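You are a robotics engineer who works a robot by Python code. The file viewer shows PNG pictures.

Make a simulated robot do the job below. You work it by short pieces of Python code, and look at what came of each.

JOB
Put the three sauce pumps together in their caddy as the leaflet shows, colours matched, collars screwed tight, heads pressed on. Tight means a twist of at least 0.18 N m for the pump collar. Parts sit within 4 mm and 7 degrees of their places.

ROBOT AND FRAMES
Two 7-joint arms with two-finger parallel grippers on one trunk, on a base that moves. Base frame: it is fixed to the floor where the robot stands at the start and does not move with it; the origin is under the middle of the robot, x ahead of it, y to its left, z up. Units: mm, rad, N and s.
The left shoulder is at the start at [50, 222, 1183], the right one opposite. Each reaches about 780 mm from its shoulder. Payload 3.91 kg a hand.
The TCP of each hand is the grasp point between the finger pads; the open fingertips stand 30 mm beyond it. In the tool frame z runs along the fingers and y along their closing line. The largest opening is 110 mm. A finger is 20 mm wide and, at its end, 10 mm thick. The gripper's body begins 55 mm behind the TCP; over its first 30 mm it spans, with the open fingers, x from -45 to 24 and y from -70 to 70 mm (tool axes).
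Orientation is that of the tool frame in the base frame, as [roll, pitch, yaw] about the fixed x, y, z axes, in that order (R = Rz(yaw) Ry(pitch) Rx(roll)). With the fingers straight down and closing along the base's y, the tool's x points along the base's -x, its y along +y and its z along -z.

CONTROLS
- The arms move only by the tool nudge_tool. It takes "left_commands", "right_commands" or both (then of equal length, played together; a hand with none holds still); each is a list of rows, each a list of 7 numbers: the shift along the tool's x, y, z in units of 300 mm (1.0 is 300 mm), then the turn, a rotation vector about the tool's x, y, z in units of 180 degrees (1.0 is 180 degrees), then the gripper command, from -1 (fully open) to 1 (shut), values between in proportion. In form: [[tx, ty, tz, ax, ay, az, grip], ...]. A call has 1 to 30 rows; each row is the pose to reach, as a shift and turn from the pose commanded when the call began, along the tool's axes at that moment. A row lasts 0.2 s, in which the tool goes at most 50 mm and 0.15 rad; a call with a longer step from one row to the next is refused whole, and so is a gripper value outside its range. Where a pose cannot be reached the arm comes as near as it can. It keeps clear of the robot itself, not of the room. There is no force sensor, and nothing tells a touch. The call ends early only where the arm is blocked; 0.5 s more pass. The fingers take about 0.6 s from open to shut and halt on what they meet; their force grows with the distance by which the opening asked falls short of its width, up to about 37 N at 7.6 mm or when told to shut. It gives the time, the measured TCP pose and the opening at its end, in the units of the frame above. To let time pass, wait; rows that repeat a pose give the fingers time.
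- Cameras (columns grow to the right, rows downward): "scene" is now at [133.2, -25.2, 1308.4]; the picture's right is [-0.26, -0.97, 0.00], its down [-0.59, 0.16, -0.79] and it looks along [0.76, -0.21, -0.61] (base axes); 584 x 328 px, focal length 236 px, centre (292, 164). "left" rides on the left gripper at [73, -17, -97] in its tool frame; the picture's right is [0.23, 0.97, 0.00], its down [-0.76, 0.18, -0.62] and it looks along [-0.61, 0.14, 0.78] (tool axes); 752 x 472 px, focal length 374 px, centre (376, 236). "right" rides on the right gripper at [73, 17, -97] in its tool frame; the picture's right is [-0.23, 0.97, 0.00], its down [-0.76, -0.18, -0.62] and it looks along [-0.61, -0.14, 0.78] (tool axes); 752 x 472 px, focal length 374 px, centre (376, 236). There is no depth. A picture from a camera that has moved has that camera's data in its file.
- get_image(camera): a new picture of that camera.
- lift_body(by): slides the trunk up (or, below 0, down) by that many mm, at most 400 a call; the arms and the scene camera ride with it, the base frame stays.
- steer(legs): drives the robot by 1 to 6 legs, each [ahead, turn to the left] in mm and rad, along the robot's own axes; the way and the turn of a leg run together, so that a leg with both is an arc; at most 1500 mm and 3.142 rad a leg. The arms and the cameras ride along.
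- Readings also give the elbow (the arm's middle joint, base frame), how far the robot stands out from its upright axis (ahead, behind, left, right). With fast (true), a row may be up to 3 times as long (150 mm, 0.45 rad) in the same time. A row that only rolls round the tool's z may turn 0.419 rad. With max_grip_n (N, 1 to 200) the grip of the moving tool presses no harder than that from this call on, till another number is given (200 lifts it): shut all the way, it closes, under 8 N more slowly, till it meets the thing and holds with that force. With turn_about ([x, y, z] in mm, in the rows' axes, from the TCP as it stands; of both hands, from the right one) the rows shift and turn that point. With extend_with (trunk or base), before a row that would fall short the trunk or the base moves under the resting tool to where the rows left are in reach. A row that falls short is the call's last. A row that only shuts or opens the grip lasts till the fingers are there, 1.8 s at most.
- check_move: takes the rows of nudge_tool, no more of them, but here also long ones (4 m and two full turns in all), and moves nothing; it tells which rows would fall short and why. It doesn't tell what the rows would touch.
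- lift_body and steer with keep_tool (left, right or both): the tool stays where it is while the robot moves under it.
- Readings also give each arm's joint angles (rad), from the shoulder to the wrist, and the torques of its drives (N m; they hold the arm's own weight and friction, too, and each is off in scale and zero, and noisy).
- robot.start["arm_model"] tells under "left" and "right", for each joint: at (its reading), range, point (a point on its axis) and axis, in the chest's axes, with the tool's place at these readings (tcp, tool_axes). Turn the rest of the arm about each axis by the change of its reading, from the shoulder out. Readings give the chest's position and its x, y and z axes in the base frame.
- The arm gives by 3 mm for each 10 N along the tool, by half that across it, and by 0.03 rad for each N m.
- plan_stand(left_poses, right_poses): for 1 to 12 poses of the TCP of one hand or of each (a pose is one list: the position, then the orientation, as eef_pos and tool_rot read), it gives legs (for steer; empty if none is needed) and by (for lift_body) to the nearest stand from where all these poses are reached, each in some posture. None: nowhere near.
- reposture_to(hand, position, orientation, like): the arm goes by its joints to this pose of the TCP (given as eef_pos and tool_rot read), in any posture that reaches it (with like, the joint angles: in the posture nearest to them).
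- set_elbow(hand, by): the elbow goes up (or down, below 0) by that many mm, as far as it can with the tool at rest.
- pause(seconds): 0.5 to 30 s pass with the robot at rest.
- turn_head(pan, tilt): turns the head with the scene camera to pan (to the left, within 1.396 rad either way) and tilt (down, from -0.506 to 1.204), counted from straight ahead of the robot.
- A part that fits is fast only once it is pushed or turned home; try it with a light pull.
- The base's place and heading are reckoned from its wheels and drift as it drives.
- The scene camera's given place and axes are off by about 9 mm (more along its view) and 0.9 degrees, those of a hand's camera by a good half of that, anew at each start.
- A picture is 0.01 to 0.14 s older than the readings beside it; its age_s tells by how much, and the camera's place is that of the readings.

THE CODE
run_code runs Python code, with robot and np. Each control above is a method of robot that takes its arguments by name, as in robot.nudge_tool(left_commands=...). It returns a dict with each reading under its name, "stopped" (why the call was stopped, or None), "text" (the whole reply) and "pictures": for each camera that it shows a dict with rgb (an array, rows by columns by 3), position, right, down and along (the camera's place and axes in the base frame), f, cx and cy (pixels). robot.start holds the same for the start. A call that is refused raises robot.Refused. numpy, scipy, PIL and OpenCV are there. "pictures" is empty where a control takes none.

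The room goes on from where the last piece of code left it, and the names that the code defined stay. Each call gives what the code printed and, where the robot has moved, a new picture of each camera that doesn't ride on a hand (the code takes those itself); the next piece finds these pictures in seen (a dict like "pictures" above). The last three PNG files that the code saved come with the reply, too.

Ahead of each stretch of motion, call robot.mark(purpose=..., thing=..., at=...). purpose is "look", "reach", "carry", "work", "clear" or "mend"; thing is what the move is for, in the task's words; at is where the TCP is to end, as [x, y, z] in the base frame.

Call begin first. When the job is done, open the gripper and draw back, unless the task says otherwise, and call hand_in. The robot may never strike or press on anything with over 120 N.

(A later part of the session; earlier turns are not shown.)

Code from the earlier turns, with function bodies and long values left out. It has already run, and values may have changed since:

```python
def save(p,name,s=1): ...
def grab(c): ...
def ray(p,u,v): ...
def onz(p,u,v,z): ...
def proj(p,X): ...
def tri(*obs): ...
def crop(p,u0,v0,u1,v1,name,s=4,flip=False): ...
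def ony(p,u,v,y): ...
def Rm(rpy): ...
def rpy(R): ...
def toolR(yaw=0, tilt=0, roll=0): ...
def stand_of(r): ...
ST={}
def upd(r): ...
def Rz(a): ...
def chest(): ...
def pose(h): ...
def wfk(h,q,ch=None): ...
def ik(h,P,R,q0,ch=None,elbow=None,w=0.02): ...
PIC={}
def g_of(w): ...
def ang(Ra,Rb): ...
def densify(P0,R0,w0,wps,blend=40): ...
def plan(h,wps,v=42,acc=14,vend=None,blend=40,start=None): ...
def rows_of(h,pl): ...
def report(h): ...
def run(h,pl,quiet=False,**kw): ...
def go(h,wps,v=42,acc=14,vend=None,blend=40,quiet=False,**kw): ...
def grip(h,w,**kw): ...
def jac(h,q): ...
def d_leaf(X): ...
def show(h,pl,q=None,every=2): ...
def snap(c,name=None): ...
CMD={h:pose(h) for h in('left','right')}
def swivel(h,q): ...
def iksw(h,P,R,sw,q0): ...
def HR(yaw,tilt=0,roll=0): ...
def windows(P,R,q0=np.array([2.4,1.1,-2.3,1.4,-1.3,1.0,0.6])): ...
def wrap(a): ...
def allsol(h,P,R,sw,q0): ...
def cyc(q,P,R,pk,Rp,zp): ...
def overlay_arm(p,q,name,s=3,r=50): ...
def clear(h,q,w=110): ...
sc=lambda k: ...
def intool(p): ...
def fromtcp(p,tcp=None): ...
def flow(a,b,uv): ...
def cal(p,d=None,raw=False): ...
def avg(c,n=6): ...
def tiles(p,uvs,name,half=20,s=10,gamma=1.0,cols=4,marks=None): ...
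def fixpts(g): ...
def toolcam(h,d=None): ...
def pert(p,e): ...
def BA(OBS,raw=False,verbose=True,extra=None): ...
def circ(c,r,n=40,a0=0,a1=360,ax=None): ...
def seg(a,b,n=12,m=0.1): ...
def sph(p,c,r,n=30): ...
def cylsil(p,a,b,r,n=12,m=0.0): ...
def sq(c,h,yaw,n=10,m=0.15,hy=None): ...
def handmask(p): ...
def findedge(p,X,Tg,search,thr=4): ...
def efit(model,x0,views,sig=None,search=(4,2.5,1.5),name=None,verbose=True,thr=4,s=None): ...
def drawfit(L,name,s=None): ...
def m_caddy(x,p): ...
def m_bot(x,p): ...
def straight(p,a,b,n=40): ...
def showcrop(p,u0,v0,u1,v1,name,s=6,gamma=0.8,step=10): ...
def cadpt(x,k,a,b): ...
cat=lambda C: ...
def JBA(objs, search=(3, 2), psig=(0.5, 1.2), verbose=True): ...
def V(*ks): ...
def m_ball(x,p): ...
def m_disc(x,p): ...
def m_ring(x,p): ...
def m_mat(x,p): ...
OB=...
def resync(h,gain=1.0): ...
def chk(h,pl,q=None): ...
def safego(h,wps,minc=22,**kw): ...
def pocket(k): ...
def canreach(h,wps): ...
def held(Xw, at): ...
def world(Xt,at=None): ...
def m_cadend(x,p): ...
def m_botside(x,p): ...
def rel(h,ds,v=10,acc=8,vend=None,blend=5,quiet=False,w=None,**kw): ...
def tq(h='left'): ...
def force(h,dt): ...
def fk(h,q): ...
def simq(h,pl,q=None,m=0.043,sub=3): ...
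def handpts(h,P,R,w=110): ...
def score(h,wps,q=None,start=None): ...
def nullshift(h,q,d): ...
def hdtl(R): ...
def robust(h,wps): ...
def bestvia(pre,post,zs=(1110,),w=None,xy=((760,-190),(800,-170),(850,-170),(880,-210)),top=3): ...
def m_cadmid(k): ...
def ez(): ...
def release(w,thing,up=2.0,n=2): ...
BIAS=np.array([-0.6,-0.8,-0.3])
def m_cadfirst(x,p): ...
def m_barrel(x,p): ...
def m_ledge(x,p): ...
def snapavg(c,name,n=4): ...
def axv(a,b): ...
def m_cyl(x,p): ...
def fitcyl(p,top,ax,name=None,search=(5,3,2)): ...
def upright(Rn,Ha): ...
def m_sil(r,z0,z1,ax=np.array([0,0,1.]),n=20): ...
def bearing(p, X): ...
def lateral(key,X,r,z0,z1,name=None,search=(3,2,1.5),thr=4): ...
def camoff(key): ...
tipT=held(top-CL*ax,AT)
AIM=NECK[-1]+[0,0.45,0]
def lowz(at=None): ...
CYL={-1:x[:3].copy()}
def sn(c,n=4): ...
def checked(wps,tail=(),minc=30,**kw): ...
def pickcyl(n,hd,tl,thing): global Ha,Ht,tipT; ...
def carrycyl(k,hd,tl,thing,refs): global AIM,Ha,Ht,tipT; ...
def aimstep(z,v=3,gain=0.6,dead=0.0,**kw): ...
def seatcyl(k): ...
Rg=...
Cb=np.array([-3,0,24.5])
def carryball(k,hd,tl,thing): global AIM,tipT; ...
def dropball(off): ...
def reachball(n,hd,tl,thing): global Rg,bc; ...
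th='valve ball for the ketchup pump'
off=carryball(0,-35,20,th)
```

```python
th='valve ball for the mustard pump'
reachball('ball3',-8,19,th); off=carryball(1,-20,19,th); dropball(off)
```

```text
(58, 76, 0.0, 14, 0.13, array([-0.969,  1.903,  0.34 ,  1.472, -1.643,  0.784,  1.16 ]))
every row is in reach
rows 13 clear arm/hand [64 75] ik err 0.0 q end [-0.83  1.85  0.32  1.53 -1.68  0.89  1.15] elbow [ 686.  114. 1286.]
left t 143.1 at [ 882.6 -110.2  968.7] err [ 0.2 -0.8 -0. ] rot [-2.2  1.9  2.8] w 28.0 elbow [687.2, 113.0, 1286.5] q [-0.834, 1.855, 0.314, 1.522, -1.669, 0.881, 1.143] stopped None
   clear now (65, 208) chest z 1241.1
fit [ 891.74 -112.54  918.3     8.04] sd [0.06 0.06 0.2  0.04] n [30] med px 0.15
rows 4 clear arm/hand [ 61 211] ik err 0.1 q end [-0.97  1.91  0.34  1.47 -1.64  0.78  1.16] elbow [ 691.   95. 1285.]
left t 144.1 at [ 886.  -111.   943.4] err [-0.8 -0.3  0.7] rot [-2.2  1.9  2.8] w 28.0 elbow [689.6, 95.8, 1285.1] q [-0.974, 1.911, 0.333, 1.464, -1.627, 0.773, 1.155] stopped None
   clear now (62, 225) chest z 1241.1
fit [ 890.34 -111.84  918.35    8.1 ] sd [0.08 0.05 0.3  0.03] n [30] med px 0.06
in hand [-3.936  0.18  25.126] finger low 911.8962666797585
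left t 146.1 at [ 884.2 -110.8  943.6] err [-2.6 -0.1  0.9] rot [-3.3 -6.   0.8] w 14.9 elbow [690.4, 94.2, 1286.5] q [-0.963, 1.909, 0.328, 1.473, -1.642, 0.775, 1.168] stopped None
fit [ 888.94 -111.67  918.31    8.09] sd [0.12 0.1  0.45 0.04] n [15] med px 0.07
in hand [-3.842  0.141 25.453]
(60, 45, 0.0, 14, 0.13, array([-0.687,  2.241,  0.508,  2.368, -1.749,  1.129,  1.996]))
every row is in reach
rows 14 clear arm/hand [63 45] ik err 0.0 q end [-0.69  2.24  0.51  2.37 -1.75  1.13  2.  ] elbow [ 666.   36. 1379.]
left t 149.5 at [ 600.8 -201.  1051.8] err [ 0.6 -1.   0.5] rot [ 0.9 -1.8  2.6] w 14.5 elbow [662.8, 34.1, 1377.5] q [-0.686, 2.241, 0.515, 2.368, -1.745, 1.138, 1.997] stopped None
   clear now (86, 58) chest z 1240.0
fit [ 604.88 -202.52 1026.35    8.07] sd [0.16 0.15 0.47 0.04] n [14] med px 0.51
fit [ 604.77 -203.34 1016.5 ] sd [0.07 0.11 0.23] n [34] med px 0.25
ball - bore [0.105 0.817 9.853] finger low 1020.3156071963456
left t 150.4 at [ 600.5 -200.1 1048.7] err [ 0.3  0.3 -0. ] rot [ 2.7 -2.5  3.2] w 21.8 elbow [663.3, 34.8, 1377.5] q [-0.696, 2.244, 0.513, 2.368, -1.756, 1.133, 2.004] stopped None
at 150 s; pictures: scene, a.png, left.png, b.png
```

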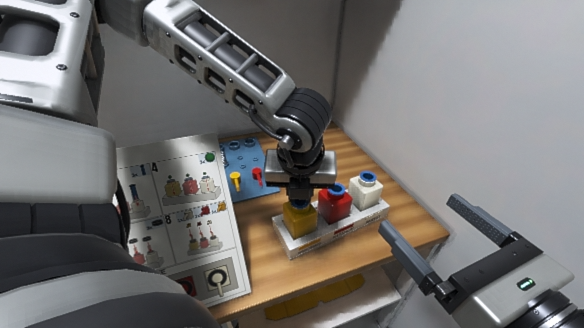

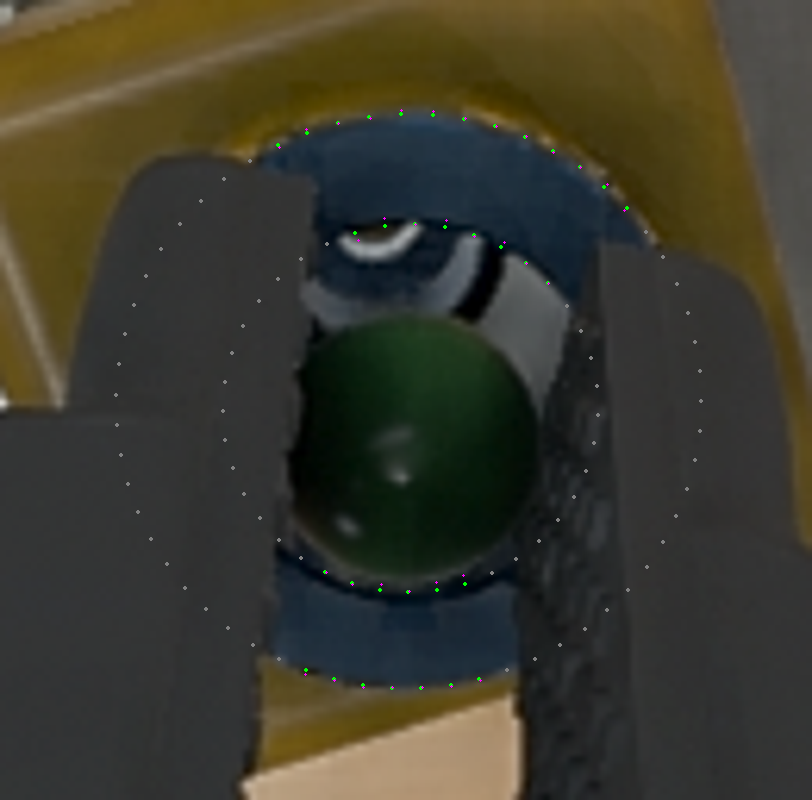

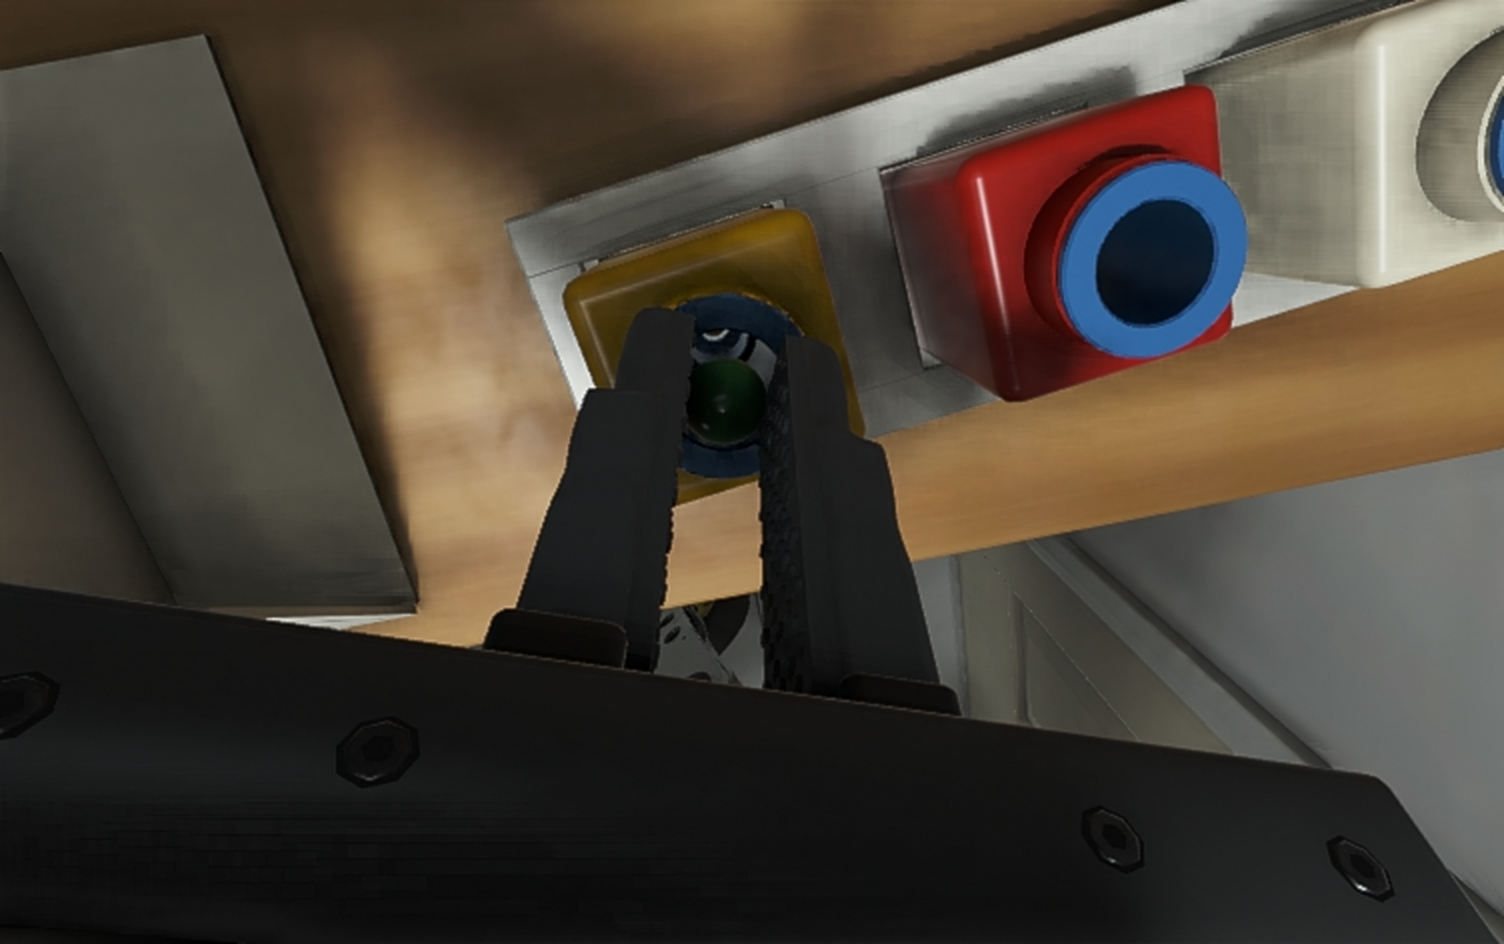

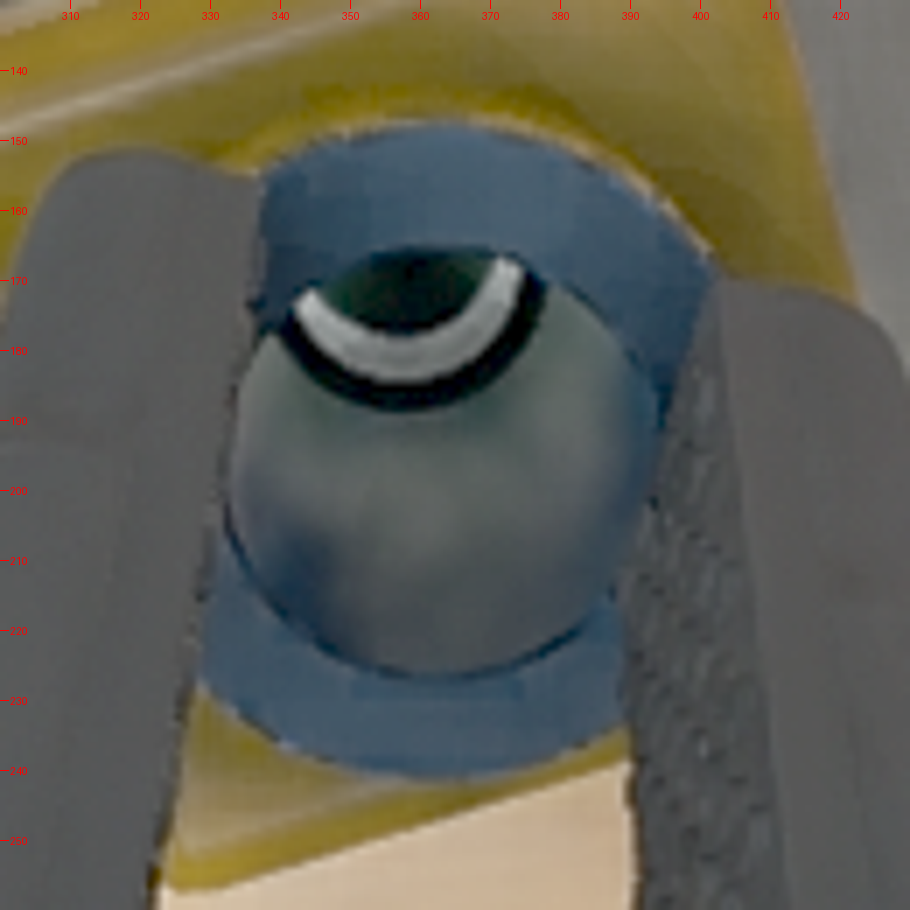

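```python
p=V('L4')[0]; S={}
for n,uv in (('spr1',(783,197)),('spr2',(654,207)),('spr3',(522,217))): S[n]=onz(p,uv[0]/2,uv[1]/2,952); print(n,S[n])
def m_spr(x,p): return cylsil(p,[x[0],x[1],918],[x[0],x[1],948],x[2],24)+[circ([x[0],x[1],x[3]],x[2]-0.3,30)]
SP={}
for n,vs,nm in (('spr1',('L3','L4','L7','L12'),'a.png'),('spr2',('L4','L12','L11'),None),('spr3',('L4','L6','L11'),'b.png')):
    SP[n]=efit(m_spr,[S[n][0],S[n][1],10,951],V(*vs),[3,3,1,2],name=nm)
def m_pis(x,p): return [circ([x[0],x[1],x[3]],x[2],40),circ([x[0],x[1],977],x[4],20)]
x=efit(m_pis,[*OB['pis2'][1][:2],10.7,916,5.8],V('L4','L6','L12'),[2,2,1,4,.3],name='c.png')
```

```text
spr1 [918.831 -56.433 952.   ]
spr2 [916.677  -9.406 952.   ]
spr3 [914.536  39.09  952.   ]
fit [919.51 -56.16   9.95 951.69] sd [0.04 0.05 0.03 0.07] n [76, 67, 39, 75] med px 0.39
fit [917.18  -9.53   9.92 951.44] sd [0.04 0.05 0.03 0.09] n [77, 65, 78] med px 0.33
fit [915.35  38.55   9.67 951.69] sd [0.04 0.06 0.03 0.13] n [75, 78, 64] med px 0.42
fit [909.57 151.03  11.13 920.9    5.89] sd [0.04 0.04 0.04 0.14 0.04] n [54, 53, 53] med px 0.32
at 150 s; pictures: a.png, b.png, c.png
```

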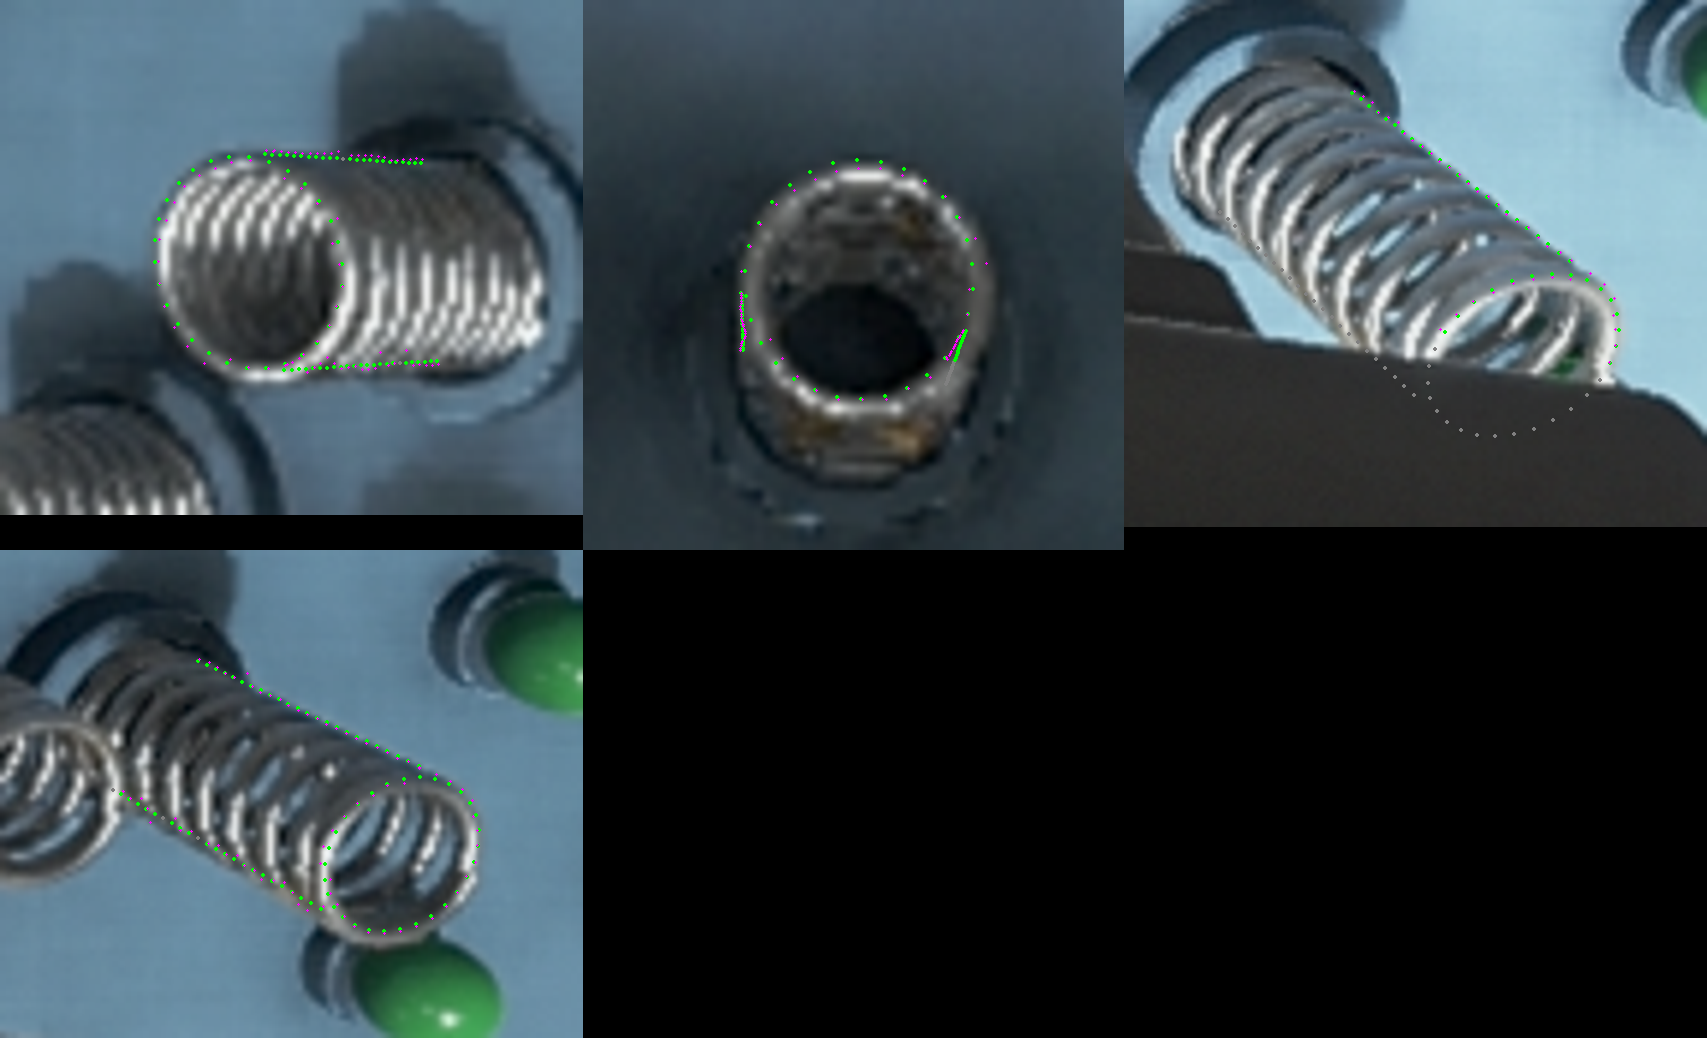

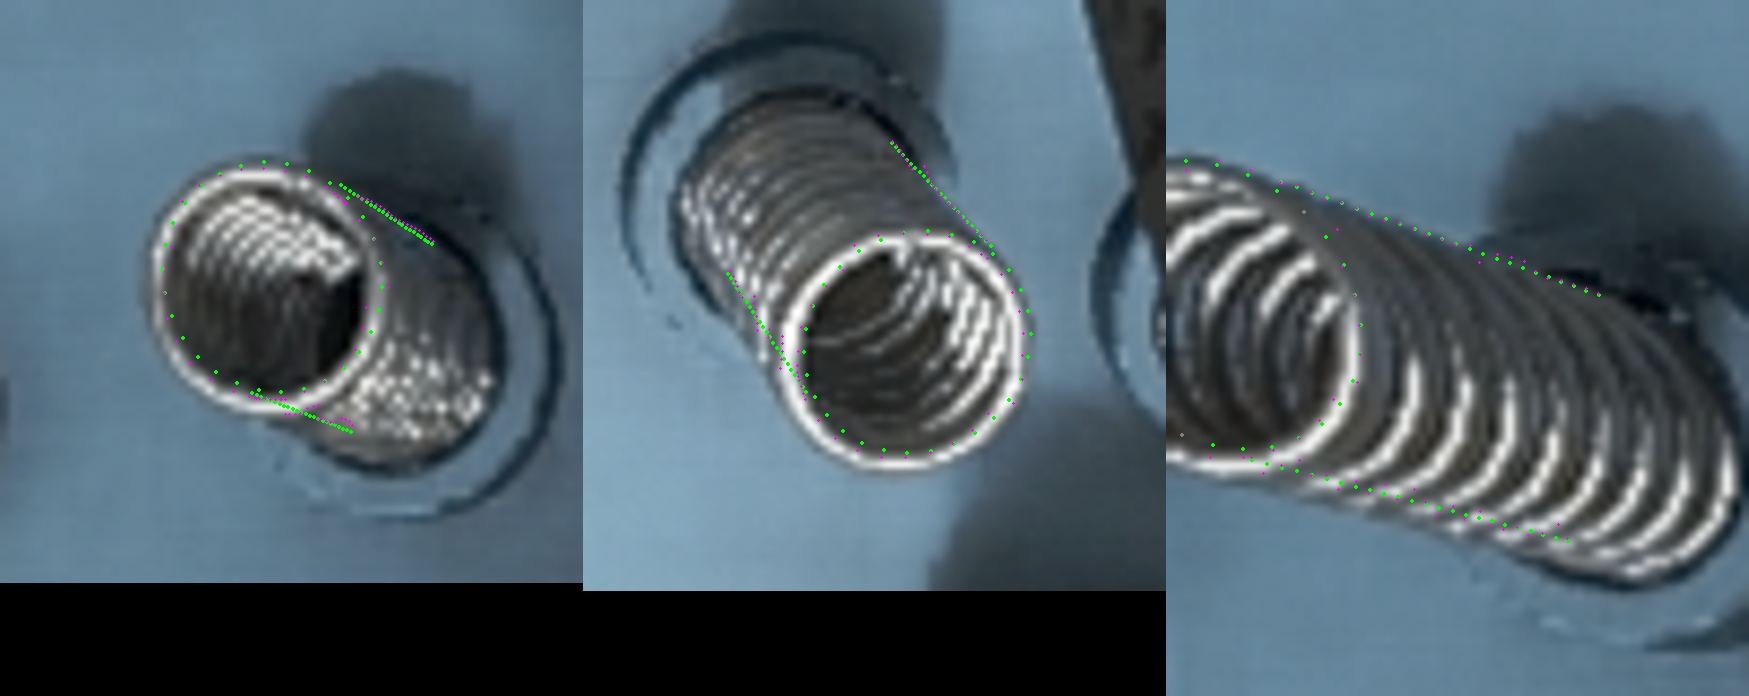

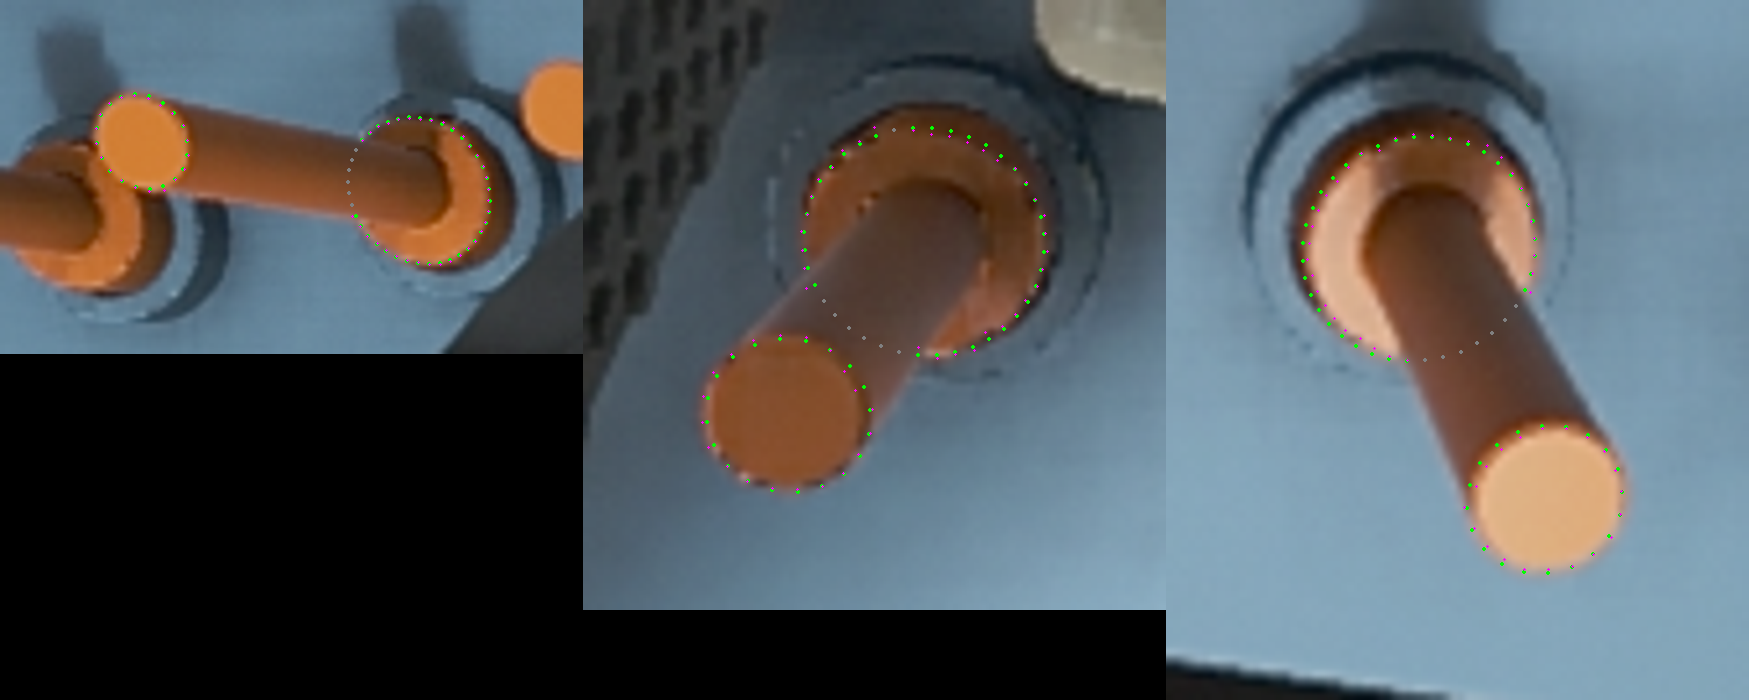

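```python
def chroma(p,kind='blue'):
    a=p['rgb'].astype(np.float32); s=a.sum(2)+25
    f=(a[...,2]-a[...,0])/s*700+100 if kind=='blue' else (a[...,0]-a[...,2])/s*300+128
    q={k:v for k,v in p.items() if k not in('_f','_m')}; q['rgb']=np.clip(np.dstack([f]*3),0,255).astype(np.uint8); return q
def m_spro(x,p):
    c=np.array([x[0],x[1],x[3]]); d=(c-p['position'])[:2]; a=np.degrees(np.arctan2(d[1],d[0]))
    return cylsil(p,[x[0],x[1],918],[x[0],x[1],948],x[2],24)+[circ(c,x[2],24,a-85,a+85)]
for n,vs,nm in (('spr1',('L3','L4','L7','L12'),'a.png'),('spr2',('L4','L12','L11'),None),('spr3',('L4','L6','L11'),'b.png')):
    SP[n]=efit(m_spro,[S[n][0],S[n][1],10.5,951],[chroma(p) for p in V(*vs)],[3,3,1,2],name=nm)
Cs=np.array([0,0,19.]); P,R=CMD['left']
for n,k in (('spr1',-1),('spr2',0),('spr3',1)):
  c=np.r_[SP[n][:2],952]
  for tl in (0,6,12):
    for hd in (-15,5):
        Rg=HR(hd,tl); G=c-Rg@Cs
        a=score('left',[(P+[5,0,35],R,40),([790,-190,1075],HR(hd,tl),28,70),(G+[-15,0,50],Rg),(G,Rg)])
        s=''
        for hp in (-60,-30):
            Rp=HR(hp,tl); T=CYL[k]+[0,0,12]-Rp@Cs
            b=score('left',[(G+[0,0,45],Rg),([790,-200,1105],HR(-25,tl),None,70),(T+[10,0,65],Rp),(T,Rp)],a[-1],(G,Rg,21)); s+=' | %d: %d %d %.1f'%(hp,*b[:3])
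        print(n,tl,hd,a[:4],a[-1].round(2),s)
```

```text
fit [918.26 -56.77  10.88 951.03] sd [0.05 0.04 0.04 0.09] n [72, 72, 30, 66] med px 0.42
fit [916.54  -9.14  10.96 950.82] sd [0.04 0.05 0.03 0.1 ] n [72, 57, 70] med px 0.26
fit [914.27  39.11  10.13 952.14] sd [0.04 0.06 0.04 0.17] n [72, 72, 49] med px 0.34
spr1 0 -15 (62, 40, np.float64(0.0), np.float64(1.84)) [-1.1   1.92  0.48  1.03 -1.07  1.13  0.37]  | -60: 64 128 17.2 | -30: 64 121 17.3
spr1 0 5 (62, 46, np.float64(0.0), np.float64(1.84)) [-1.09  1.92  0.47  1.03 -1.06  1.13  0.72]  | -60: 64 126 17.2 | -30: 64 121 17.3
spr1 6 -15 (61, 40, np.float64(0.0), np.float64(1.75)) [-0.94  1.84  0.39  1.18 -1.23  1.03  0.5 ]  | -60: 64 119 5.4 | -30: 64 114 11.6
spr1 6 5 (65, 45, np.float64(0.0), np.float64(1.79)) [-0.96  1.87  0.4   1.18 -1.24  1.05  0.87]  | -60: 66 117 5.4 | -30: 66 114 11.6
spr1 12 -15 (36, 39, np.float64(0.0), np.float64(1.63)) [-0.77  1.77  0.28  1.32 -1.42  0.96  0.63]  | -60: 56 110 0.0 | -30: 56 105 7.7
spr1 12 5 (58, 45, np.float64(0.0), np.float64(1.73)) [-0.84  1.82  0.31  1.31 -1.44  0.99  1.02]  | -60: 66 109 0.0 | -30: 66 105 7.7
spr2 0 -15 (41, 41, np.float64(0.0), np.float64(1.66)) [-0.9   1.79  0.36  1.09 -1.17  1.16  0.34]  | -60: 56 111 0.0 | -30: 56 100 0.0
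spr2 0 5 (42, 46, np.float64(0.0), np.float64(1.66)) [-0.9   1.79  0.35  1.09 -1.16  1.16  0.69]  | -60: 57 111 0.0 | -30: 57 100 0.0
spr2 6 -15 (-9, 40, np.float64(0.0), np.float64(1.45)) [-0.57  1.7   0.12  1.23 -1.35  1.09  0.45]  | -60: 34 104 0.0 | -30: 34 94 0.0
spr2 6 5 (2, 45, np.float64(0.0), np.float64(1.5)) [-0.65  1.72  0.19  1.23 -1.37  1.1   0.83]  | -60: 42 104 0.0 | -30: 42 94 0.0
spr2 12 -15 (-44, 39, np.float64(0.0), np.float64(1.29)) [-0.27  1.3   0.32  1.36 -1.93  1.38  0.5 ]  | -60: -46 94 0.0 | -30: -45 87 0.0
spr2 12 5 (-39, 45, np.float64(0.0), np.float64(1.35)) [-0.19  1.36  0.18  1.36 -1.93  1.37  0.9 ]  | -60: -34 94 0.0 | -30: -34 87 0.1
spr3 0 -15 (-28, 41, np.float64(0.0), np.float64(1.38)) [-0.22  1.46  0.09  1.12 -1.61  1.41  0.31]  | -60: -8 56 0.0 | -30: -8 50 0.0
spr3 0 5 (-29, 45, np.float64(0.0), np.float64(1.37)) [-0.2   1.45  0.11  1.12 -1.64  1.43  0.66]  | -60: -11 56 0.0 | -30: -11 50 0.0
spr3 6 -15 (-44, 40, np.float64(0.0), np.float64(1.25)) [-0.33  1.26  0.48  1.26 -1.93  1.51  0.33]  | -60: -44 48 0.0 | -30: -44 46 0.0
spr3 6 5 (-44, 45, np.float64(0.0), np.float64(1.26)) [-0.3   1.27  0.44  1.26 -1.94  1.52  0.71]  | -60: -44 48 0.0 | -30: -44 46 0.0
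spr3 12 -15 (-44, 39, np.float64(0.0), np.float64(1.14)) [-0.37  1.14  0.63  1.38 -2.08  1.5   0.35]  | -60: -44 39 0.0 | -30: -44 42 0.1
spr3 12 5 (-45, 45, np.float64(0.0), np.float64(1.17)) [-0.34  1.17  0.56  1.39 -2.12  1.52  0.74]  | -60: -45 39 0.1 | -30: -45 42 0.1
at 150 s; pictures: a.png, b.png
```

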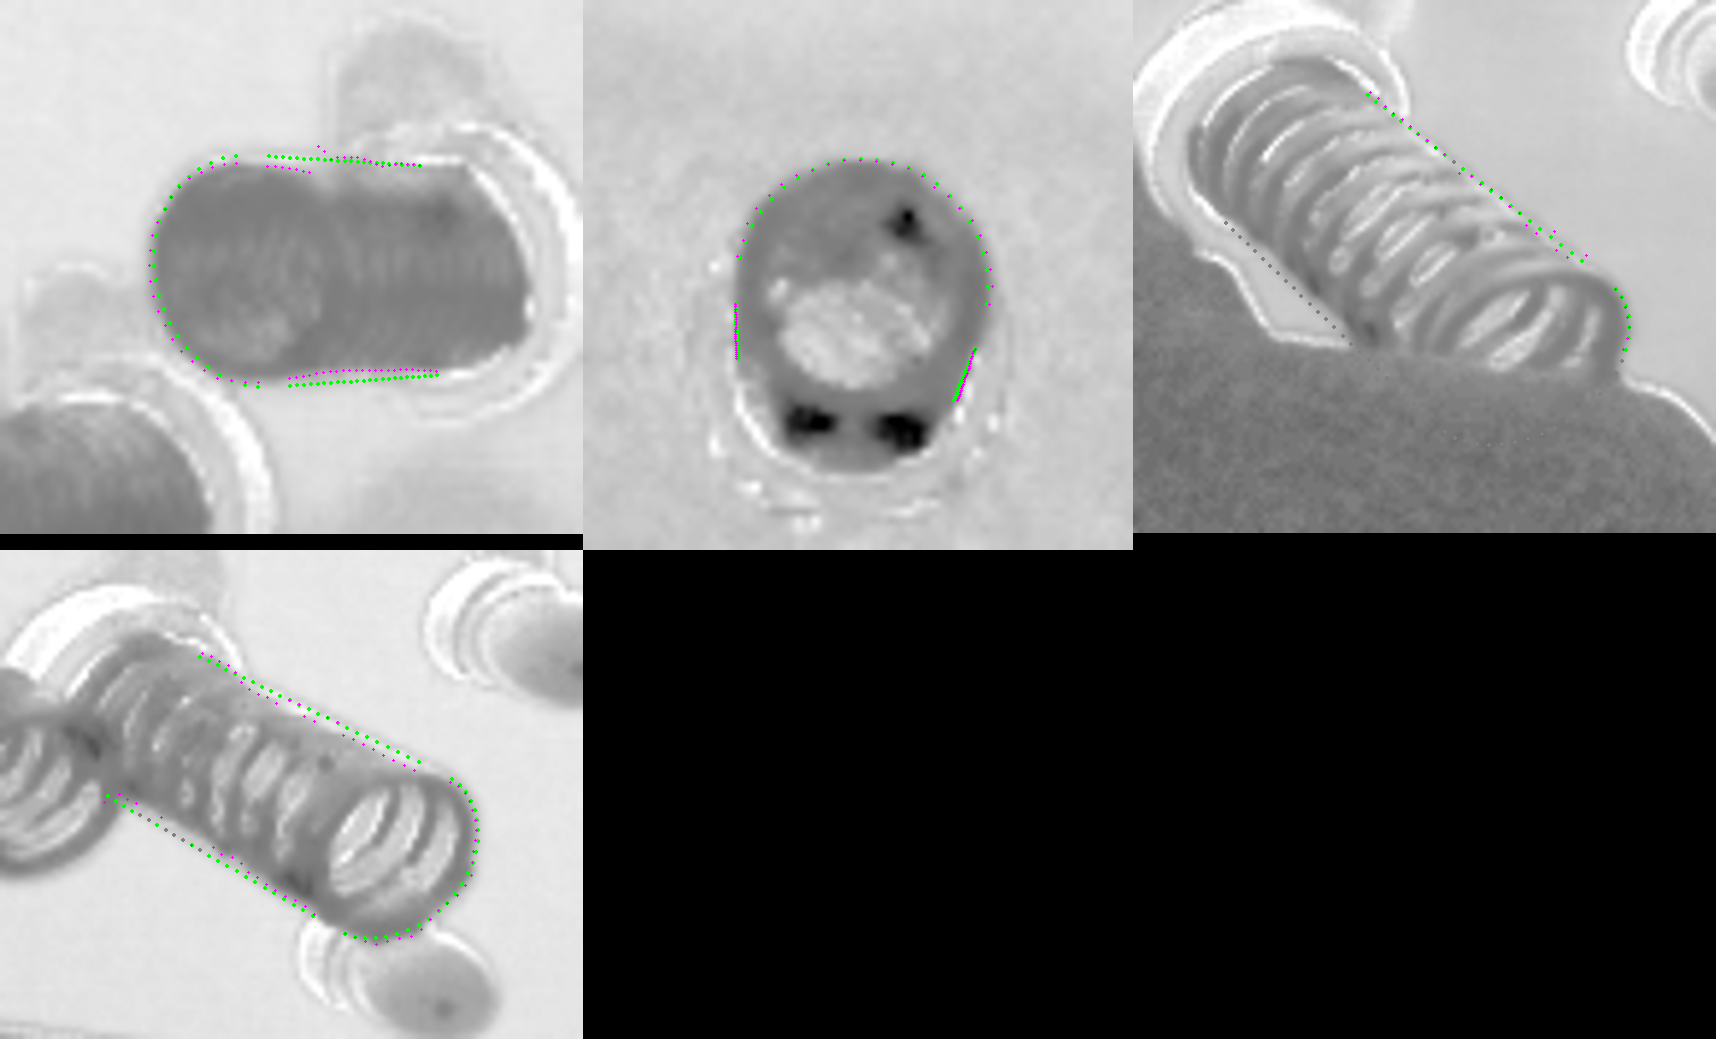

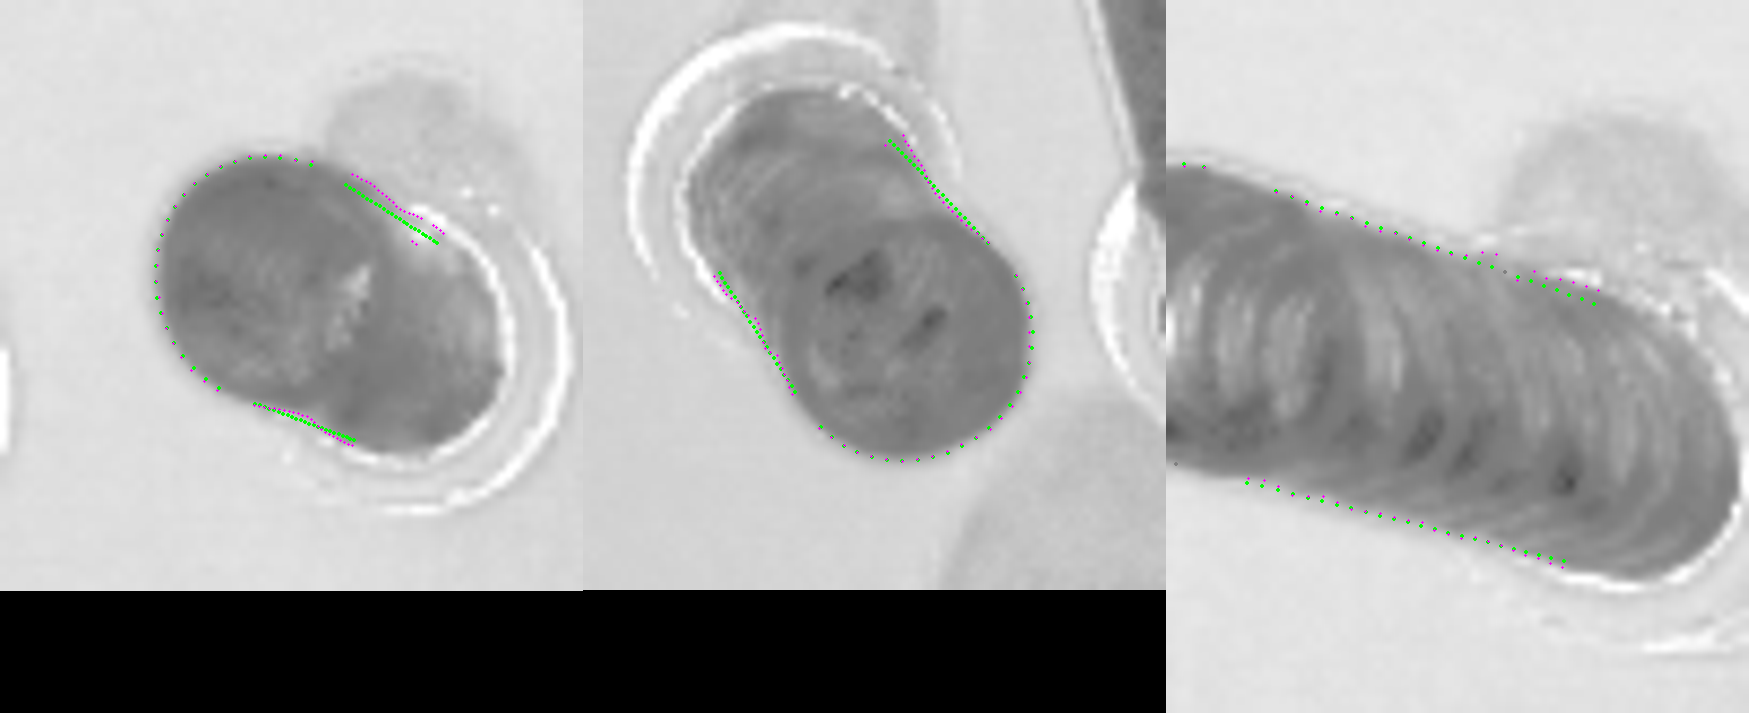

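```python
C9=np.array([0,0,20.])
def K(c,hd,tl): R=HR(hd,tl); return (np.array(c,float)-R@C9,R)
keys={'spr1':K([918,-56,952],-5,0),'spr3':K([914,39,952],5,0),'pis1':K([912,95,960],10,0),'pis3':K([907,207,960],15,0),'pis3t':K([907,207,960],15,8),'colB':K([991,13,917],5,15),'colF':K([813,59,917],5,0),'colL':K([810,185,917],10,0),'rhead':K([829,-147,925],3,0),'whead':K([765,160,925],3,0),
 'mayo lo':K([632,-373,1015],-60,0),'mayo hi':K([632,-373,1110],-60,0),'ket lo':K([617,-289,1015],-60,0),'must lo':K([604,-203,1015],-60,0),'must hi':K([604,-203,1110],-60,0)}
sav=(ST['chest position'],ST['chest axes']); print(sav)
for bx,by,hd in [(185,-32,-66),(185,-32,-71),(185,-32,-76)]:
    ST['chest position']=[bx,by,1240];ST['chest axes']=Rz(np.radians(hd)).T.tolist()
    print('stand',bx,by,hd)
    for k,(P,R) in keys.items():
        q=np.array([2.0,1.1,-2.0,1.4,-1.3,1.0,0.6]); s=''
        for sw in range(80,-21,-10):
            q2,o=allsol('left',np.array(P,float),R,sw,q)
            if q2 is None: s+='    -    ';continue
            q=q2; s+=' %2s %4d  '%('B' if 'B' in o else '',clear('left',q)[0])
        print('%-9s'%k,s)
ST['chest position'],ST['chest axes']=sav
p=V('L18')[0]; print('white head',onz(p,25,131,933.5),'collar',onz(p,-20,45,924))
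```

```text
([185.9, -33.2, 1240.0], [[0.5083, -0.8612, 0.0], [0.8612, 0.5083, 0.0], [0.0, 0.0, 1.0]])
stand 185 -32 -66
spr1            11    B   34    B   54    B   72    B   86    B   97    B  105    B  110    B  113    B  111    B  105  
spr3        B    8    B   32    B   54    B   75    B   93    B  104    B  111    B  116    B  117    B  115    B  111  
pis1        B   11    B   34    B   56    B   76    B   92    B  104    B  112    B  117    B  119    B  117    B  112  
pis3        B    3    B   22    B   40    B   57    B   71    B   83    B   92    B   99    B  102    B  101    B   95  
pis3t       B    1    B   21    B   41    B   58    B   73    B   85    B   95    B  102    B  107    B  110    B  110  
colB           -11         8        25    B   40    B   54    B   64    B   72    B   76    B   77    B   76        71  
colF        B  -22    B    5    B   26    B   42    B   54    B   62    B   68    B   71    B   73    B   73    B   72  
colL        B  -37    B  -16    B    3    B   20    B   34    B   46    B   55    B   62    B   68    B   71    B   73  
rhead            6        35    B   60    B   73    B   77    B   79    B   81    B   83    B   84        86        87  
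whead       B  -41    B  -23    B   -7    B    7    B   18    B   27    B   33    B   38    B   42    B   45    B   47  
mayo lo         47        77    B  104    B  129       150       169       185       197       203       203       203  
mayo hi         84    B  111    B  135    B  156       174       189       199       203       203       203       203  
ket lo          51    B   77    B  101    B  123    B  141       155       166       168       168       168       168  
must lo     B   32    B   52    B   69    B   84    B   85    B   85        85        85        85        85        85  
must hi     B   90    B  108    B  108    B  108    B  108       108       108       108       108       108       108  
stand 185 -32 -71
spr1        B   12    B   36    B   57    B   75    B   89    B  100    B  108    B  113    B  115    B  115    B  109  
spr3        B    7    B   32    B   55    B   75    B   93    B  105    B  112    B  116    B  117    B  116    B  111  
pis1        B   11    B   34    B   56    B   75    B   90    B  102    B  111    B  117    B  118    B  116    B  110  
pis3        B    2    B   20    B   38    B   54    B   68    B   79    B   89    B   94    B   97    B   96    B   91  
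pis3t       B   -1    B   20    B   39    B   56    B   71    B   83    B   92    B  100    B  105    B  108    B  109  
colB        B  -12    B    8    B   25    B   41    B   55    B   67    B   74    B   78    B   79    B   78    B   74  
colF        B  -24    B    1    B   23    B   39    B   52    B   61    B   67    B   71    B   73    B   74    B   73  
colL        B  -37    B  -17    B    1    B   18    B   32    B   44    B   53    B   61    B   66    B   71    B   73  
rhead       B    7    B   37    B   62    B   73    B   78    B   81    B   84    B   86    B   88    B   90        92  
whead       B  -40    B  -24    B  -10    B    5    B   15    B   25    B   32    B   37    B   42    B   45    B   47  
mayo lo         48        78    B  106    B  130    B  152       170       185       197       201       201       201  
mayo hi     B   84    B  111    B  135    B  157    B  174       188       199       201       201       201       201  
ket lo          52    B   80    B  104    B  125    B  143    B  158       168       168       168       168       168  
must lo     B   33    B   53    B   70    B   84    B   85    B   85        85        85        85        85        85  
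must hi     B   91    B  108    B  108    B  108    B  108       108       108       108       108       108       108  
stand 185 -32 -76
spr1        B   13    B   36    B   58    B   77    B   91    B  102    B  109    B  114    B  116    B  116    B  112  
spr3        B    7    B   31    B   54    B   74    B   92    B  104    B  112    B  116    B  117    B  115    B  110  
pis1        B    9    B   32    B   54    B   72    B   87    B  100    B  109    B  115    B  116    B  114    B  108  
pis3        B    1    B   18    B   34    B   49    B   63    B   73    B   81    B   86    B   88    B   88    B   85  
pis3t       B   -2    B   17    B   36    B   52    B   67    B   79    B   88    B   96    B  101    B  105    B  106  
colB        B  -13    B    6    B   24    B   41    B   55    B   67    B   74    B   78    B   80    B   78    B   74  
colF        B  -27    B   -2    B   19    B   36    B   49    B   58    B   65    B   70    B   73    B   74    B   74  
colL        B  -36    B  -20    B   -2    B   15    B   29    B   41    B   51    B   59    B   65    B   69    B   72  
rhead       B    8    B   38    B   63    B   72    B   78    B   82    B   85    B   89    B   92    B   94    B   97  
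whead          -40       -27    B  -12    B    2    B   13    B   23    B   30    B   36    B   40    B   44    B   47  
mayo lo         49    B   79    B  107    B  132    B  153    B  172       186       197       200       200       200  
mayo hi     B   84    B  111    B  136    B  158    B  176       189       199       200       200       200       200  
ket lo      B   52    B   81    B  106    B  128    B  146    B  160       168       168       168       168       168  
must lo     B   33    B   53    B   71    B   85    B   85    B   85        85        85        85        85        85  
must hi     B   93    B  108    B  108    B  108    B  108       108       108       108       108       108       108  
white head [760.344 173.155 933.5  ] collar [800.931 192.694 924.   ]
at 150 s; pictures: none, as the robot has not moved
```

```python
sav=(ST['chest position'],ST['chest axes']); qr=ST['right_joint angles']; P,R=CMD['left']
ql=simq('left',plan('left',[(P+[20,0,40],R)]))[-1]
for hd in np.linspace(-59.5,-71,6):
    ST['chest axes']=Rz(np.radians(hd)).T.tolist()
    qr=simq('right',[(*pose('right'),110)],qr)[-1]; ql=simq('left',[(P+[20,0,40],R,22)],ql)[-1]
    print(round(hd),qr.round(2),wfk('right',qr)[2][3].round(),np.linalg.norm(wfk('right',qr)[0]-pose('right')[0]).round(1),ql.round(2),clear('left',ql),np.linalg.norm(wfk('left',ql)[0]-P-[20,0,40]).round(1))
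ST['chest position'],ST['chest axes']=sav; print(ST['stands out'])
```

```text
-60 [ 0.5   0.56 -0.94  2.25  0.57 -0.41 -2.93] [ -37. -378. 1017.] 0.0 [-0.55  2.17  0.51  2.32 -1.62  1.21  1.82] (88, 60, array([ 664.,   66., 1381.])) 0.0
-62 [ 0.54  0.53 -0.99  2.22  0.6  -0.4  -2.95] [ -38. -376. 1019.] 0.0 [-0.49  2.1   0.46  2.36 -1.64  1.25  1.83] (88, 60, array([ 670.,   68., 1371.])) 0.0
-64 [ 0.59  0.51 -1.03  2.19  0.63 -0.39 -2.96] [ -40. -374. 1023.] 0.0 [-0.42  2.02  0.4   2.39 -1.66  1.31  1.82] (88, 60, array([ 677.,   70., 1357.])) 0.0
-66 [ 0.64  0.48 -1.08  2.16  0.65 -0.37 -2.96] [ -42. -373. 1027.] 0.0 [-0.32  1.92  0.33  2.42 -1.69  1.38  1.82] (88, 60, array([ 684.,   73., 1337.])) 0.0
-69 [ 0.69  0.45 -1.13  2.12  0.67 -0.35 -2.96] [ -44. -371. 1033.] 0.0 [-0.19  1.8   0.24  2.45 -1.72  1.5   1.8 ] (74, 60, array([ 692.,   76., 1306.])) 0.0
-71 [ 0.74  0.43 -1.18  2.09  0.7  -0.32 -2.96] [ -46. -370. 1039.] 0.0 [ 0.04  1.49  0.13  2.47 -1.82  1.8   1.73] (1, 60, array([ 700.,   69., 1219.])) 0.9
[440.0, 293.0, 520.0, 436.0]
at 150 s; pictures: none, as the robot has not moved
```

```python
sav=(ST['chest position'],ST['chest axes']); P,R=CMD['left']
for HD in (-68,-71):
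    ST['chest axes']=sav[1]
    Rv=HR(-8,0); Pv=np.array([850,-130,1060.])
    pl=plan('left',[(P+[8,0,35],R,24,20),([740,-205,1080],HR(-15,8),30,60),(Pv,Rv,32)]); ql=simq('left',pl)[-1]; print(ql.round(2),clear('left',ql))
    for hd in np.linspace(-59.5,HD,5):
        ST['chest axes']=Rz(np.radians(hd)).T.tolist(); ql=simq('left',[(Pv,Rv,32)],ql)[-1]
    print(ql.round(2),clear('left',ql),swivel('left',ql))
    st=(Pv,Rv,32); q=ql
    for c,hg,k,zp in (([918.6,-56.5,952],-5,-1,1030),([916.6,-9.3,952],0,0,1030),([914.4,39,952],5,1,1030),([912,95,955],8,-1,1040),([909,151,955],12,0,1040),([907,207,955],15,1,1040)):
        G,Rg=K(c,hg,0); T,Rp=K([*CYL[k][:2],zp],-50,0); v=np.array([810,-170,1110.])
        w1=([(st[0]+[0,0,60],st[1]),(v,HR(-20,0),None,70)] if st[0][0]<700 else [])+[(G+[-10,-10,65],Rg),(G,Rg)]
        a=score('left',w1,q,st); b=score('left',[(G+[0,0,70],Rg),(v,HR(-20,0),None,70),(T+[10,0,65],Rp),(T,Rp)],a[-1],(G,Rg,21))
        print(c,a[:4],a[-1].round(2),b[:4],b[-1].round(2)); q=b[-1]; st=(T,Rp,30)
ST['chest position'],ST['chest axes']=sav
```

```text
[-0.73  1.94  0.45  1.38 -1.23  1.32  0.87] (90, 155, array([ 685.,   98., 1314.]))
[-0.3   1.45  0.47  1.48 -1.7   1.72  0.9 ] (-8, 155, array([ 689.,  106., 1210.])) 101.17343310098971
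[918.6, -56.5, 952] (-29, 162, np.float64(0.0), np.float64(1.37)) [-0.27  1.37  0.3   1.12 -1.76  1.51  0.6 ] (-28, 121, np.float64(0.0), np.float64(1.37)) [-0.99  2.4   0.7   1.59 -1.13  1.14  0.88]
[916.6, -9.3, 952] (-40, 118, np.float64(0.0), np.float64(1.17)) [-0.32  1.17  0.67  1.16 -2.05  1.69  0.55] (-41, 98, np.float64(0.0), np.float64(1.18)) [-0.77  2.18  0.55  1.96 -1.27  1.14  1.02]
[914.4, 39, 952] (-45, 94, np.float64(0.0), np.float64(1.1)) [-0.44  1.1   0.89  1.17 -2.13  1.74  0.52] (-45, 47, np.float64(0.0), np.float64(1.11)) [-0.53  1.77  0.46  2.27 -1.49  1.39  1.11]
[912, 95, 955] (-45, 43, np.float64(0.0), np.float64(1.07)) [-0.63  1.07  1.08  1.14 -2.11  1.73  0.45] (-45, 120, np.float64(0.0), np.float64(1.07)) [-1.06  2.34  0.85  1.59 -1.21  1.25  0.91]
[909, 151, 955] (-45, 118, np.float64(0.0), np.float64(1.03)) [-0.75  1.03  1.23  1.06 -2.1   1.7   0.39] (-45, 98, np.float64(0.0), np.float64(1.04)) [-0.98  2.04  0.88  1.96 -1.39  1.34  1.06]
[907, 207, 955] (-45, 95, np.float64(0.0), np.float64(1.02)) [-0.85  1.03  1.34  0.93 -2.1   1.67  0.28] (-44, 48, np.float64(0.0), np.float64(1.03)) [-0.92  1.69  0.93  2.27 -1.51  1.53  1.11]
[-0.73  1.94  0.45  1.38 -1.23  1.32  0.87] (90, 155, array([ 685.,   98., 1314.]))
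[-0.32  1.3   0.66  1.51 -1.86  1.87  0.86] (-42, 155, array([ 684.,   93., 1170.])) 113.72363029864512
[918.6, -56.5, 952] (-43, 162, np.float64(0.0), np.float64(1.22)) [-0.34  1.22  0.61  1.14 -1.97  1.64  0.54] (-43, 121, np.float64(0.0), np.float64(1.23)) [-0.95  2.31  0.67  1.65 -1.17  1.16  0.91]
[916.6, -9.3, 952] (-41, 118, np.float64(0.0), np.float64(1.12)) [-0.45  1.12  0.85  1.17 -2.09  1.72  0.52] (-41, 98, np.float64(0.0), np.float64(1.13)) [-0.77  2.03  0.59  2.01 -1.36  1.24  1.06]
[914.4, 39, 952] (-45, 94, np.float64(0.0), np.float64(1.07)) [-0.61  1.07  1.03  1.17 -2.09  1.72  0.51] (-45, 47, np.float64(0.0), np.float64(1.08)) [-0.67  1.57  0.67  2.31 -1.57  1.57  1.11]
[912, 95, 955] (-46, 43, np.float64(0.0), np.float64(1.03)) [-0.76  1.03  1.2   1.13 -2.08  1.71  0.44] (-45, 120, np.float64(0.0), np.float64(1.03)) [-1.09  2.21  0.94  1.65 -1.3   1.32  0.96]
[909, 151, 955] (-45, 118, np.float64(0.0), np.float64(0.99)) [-0.86  0.99  1.32  1.05 -2.08  1.69  0.37] (-45, 98, np.float64(0.0), np.float64(1.0)) [-1.03  1.91  0.98  2.01 -1.45  1.42  1.08]
[907, 207, 955] (-44, 95, np.float64(0.0), np.float64(0.97)) [-0.93  0.99  1.42  0.9  -2.08  1.66  0.25] (-46, 48, np.float64(0.0), np.float64(0.99)) [-0.99  1.57  1.03  2.31 -1.54  1.6   1.11]
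at 150 s; pictures: none, as the robot has not moved
```

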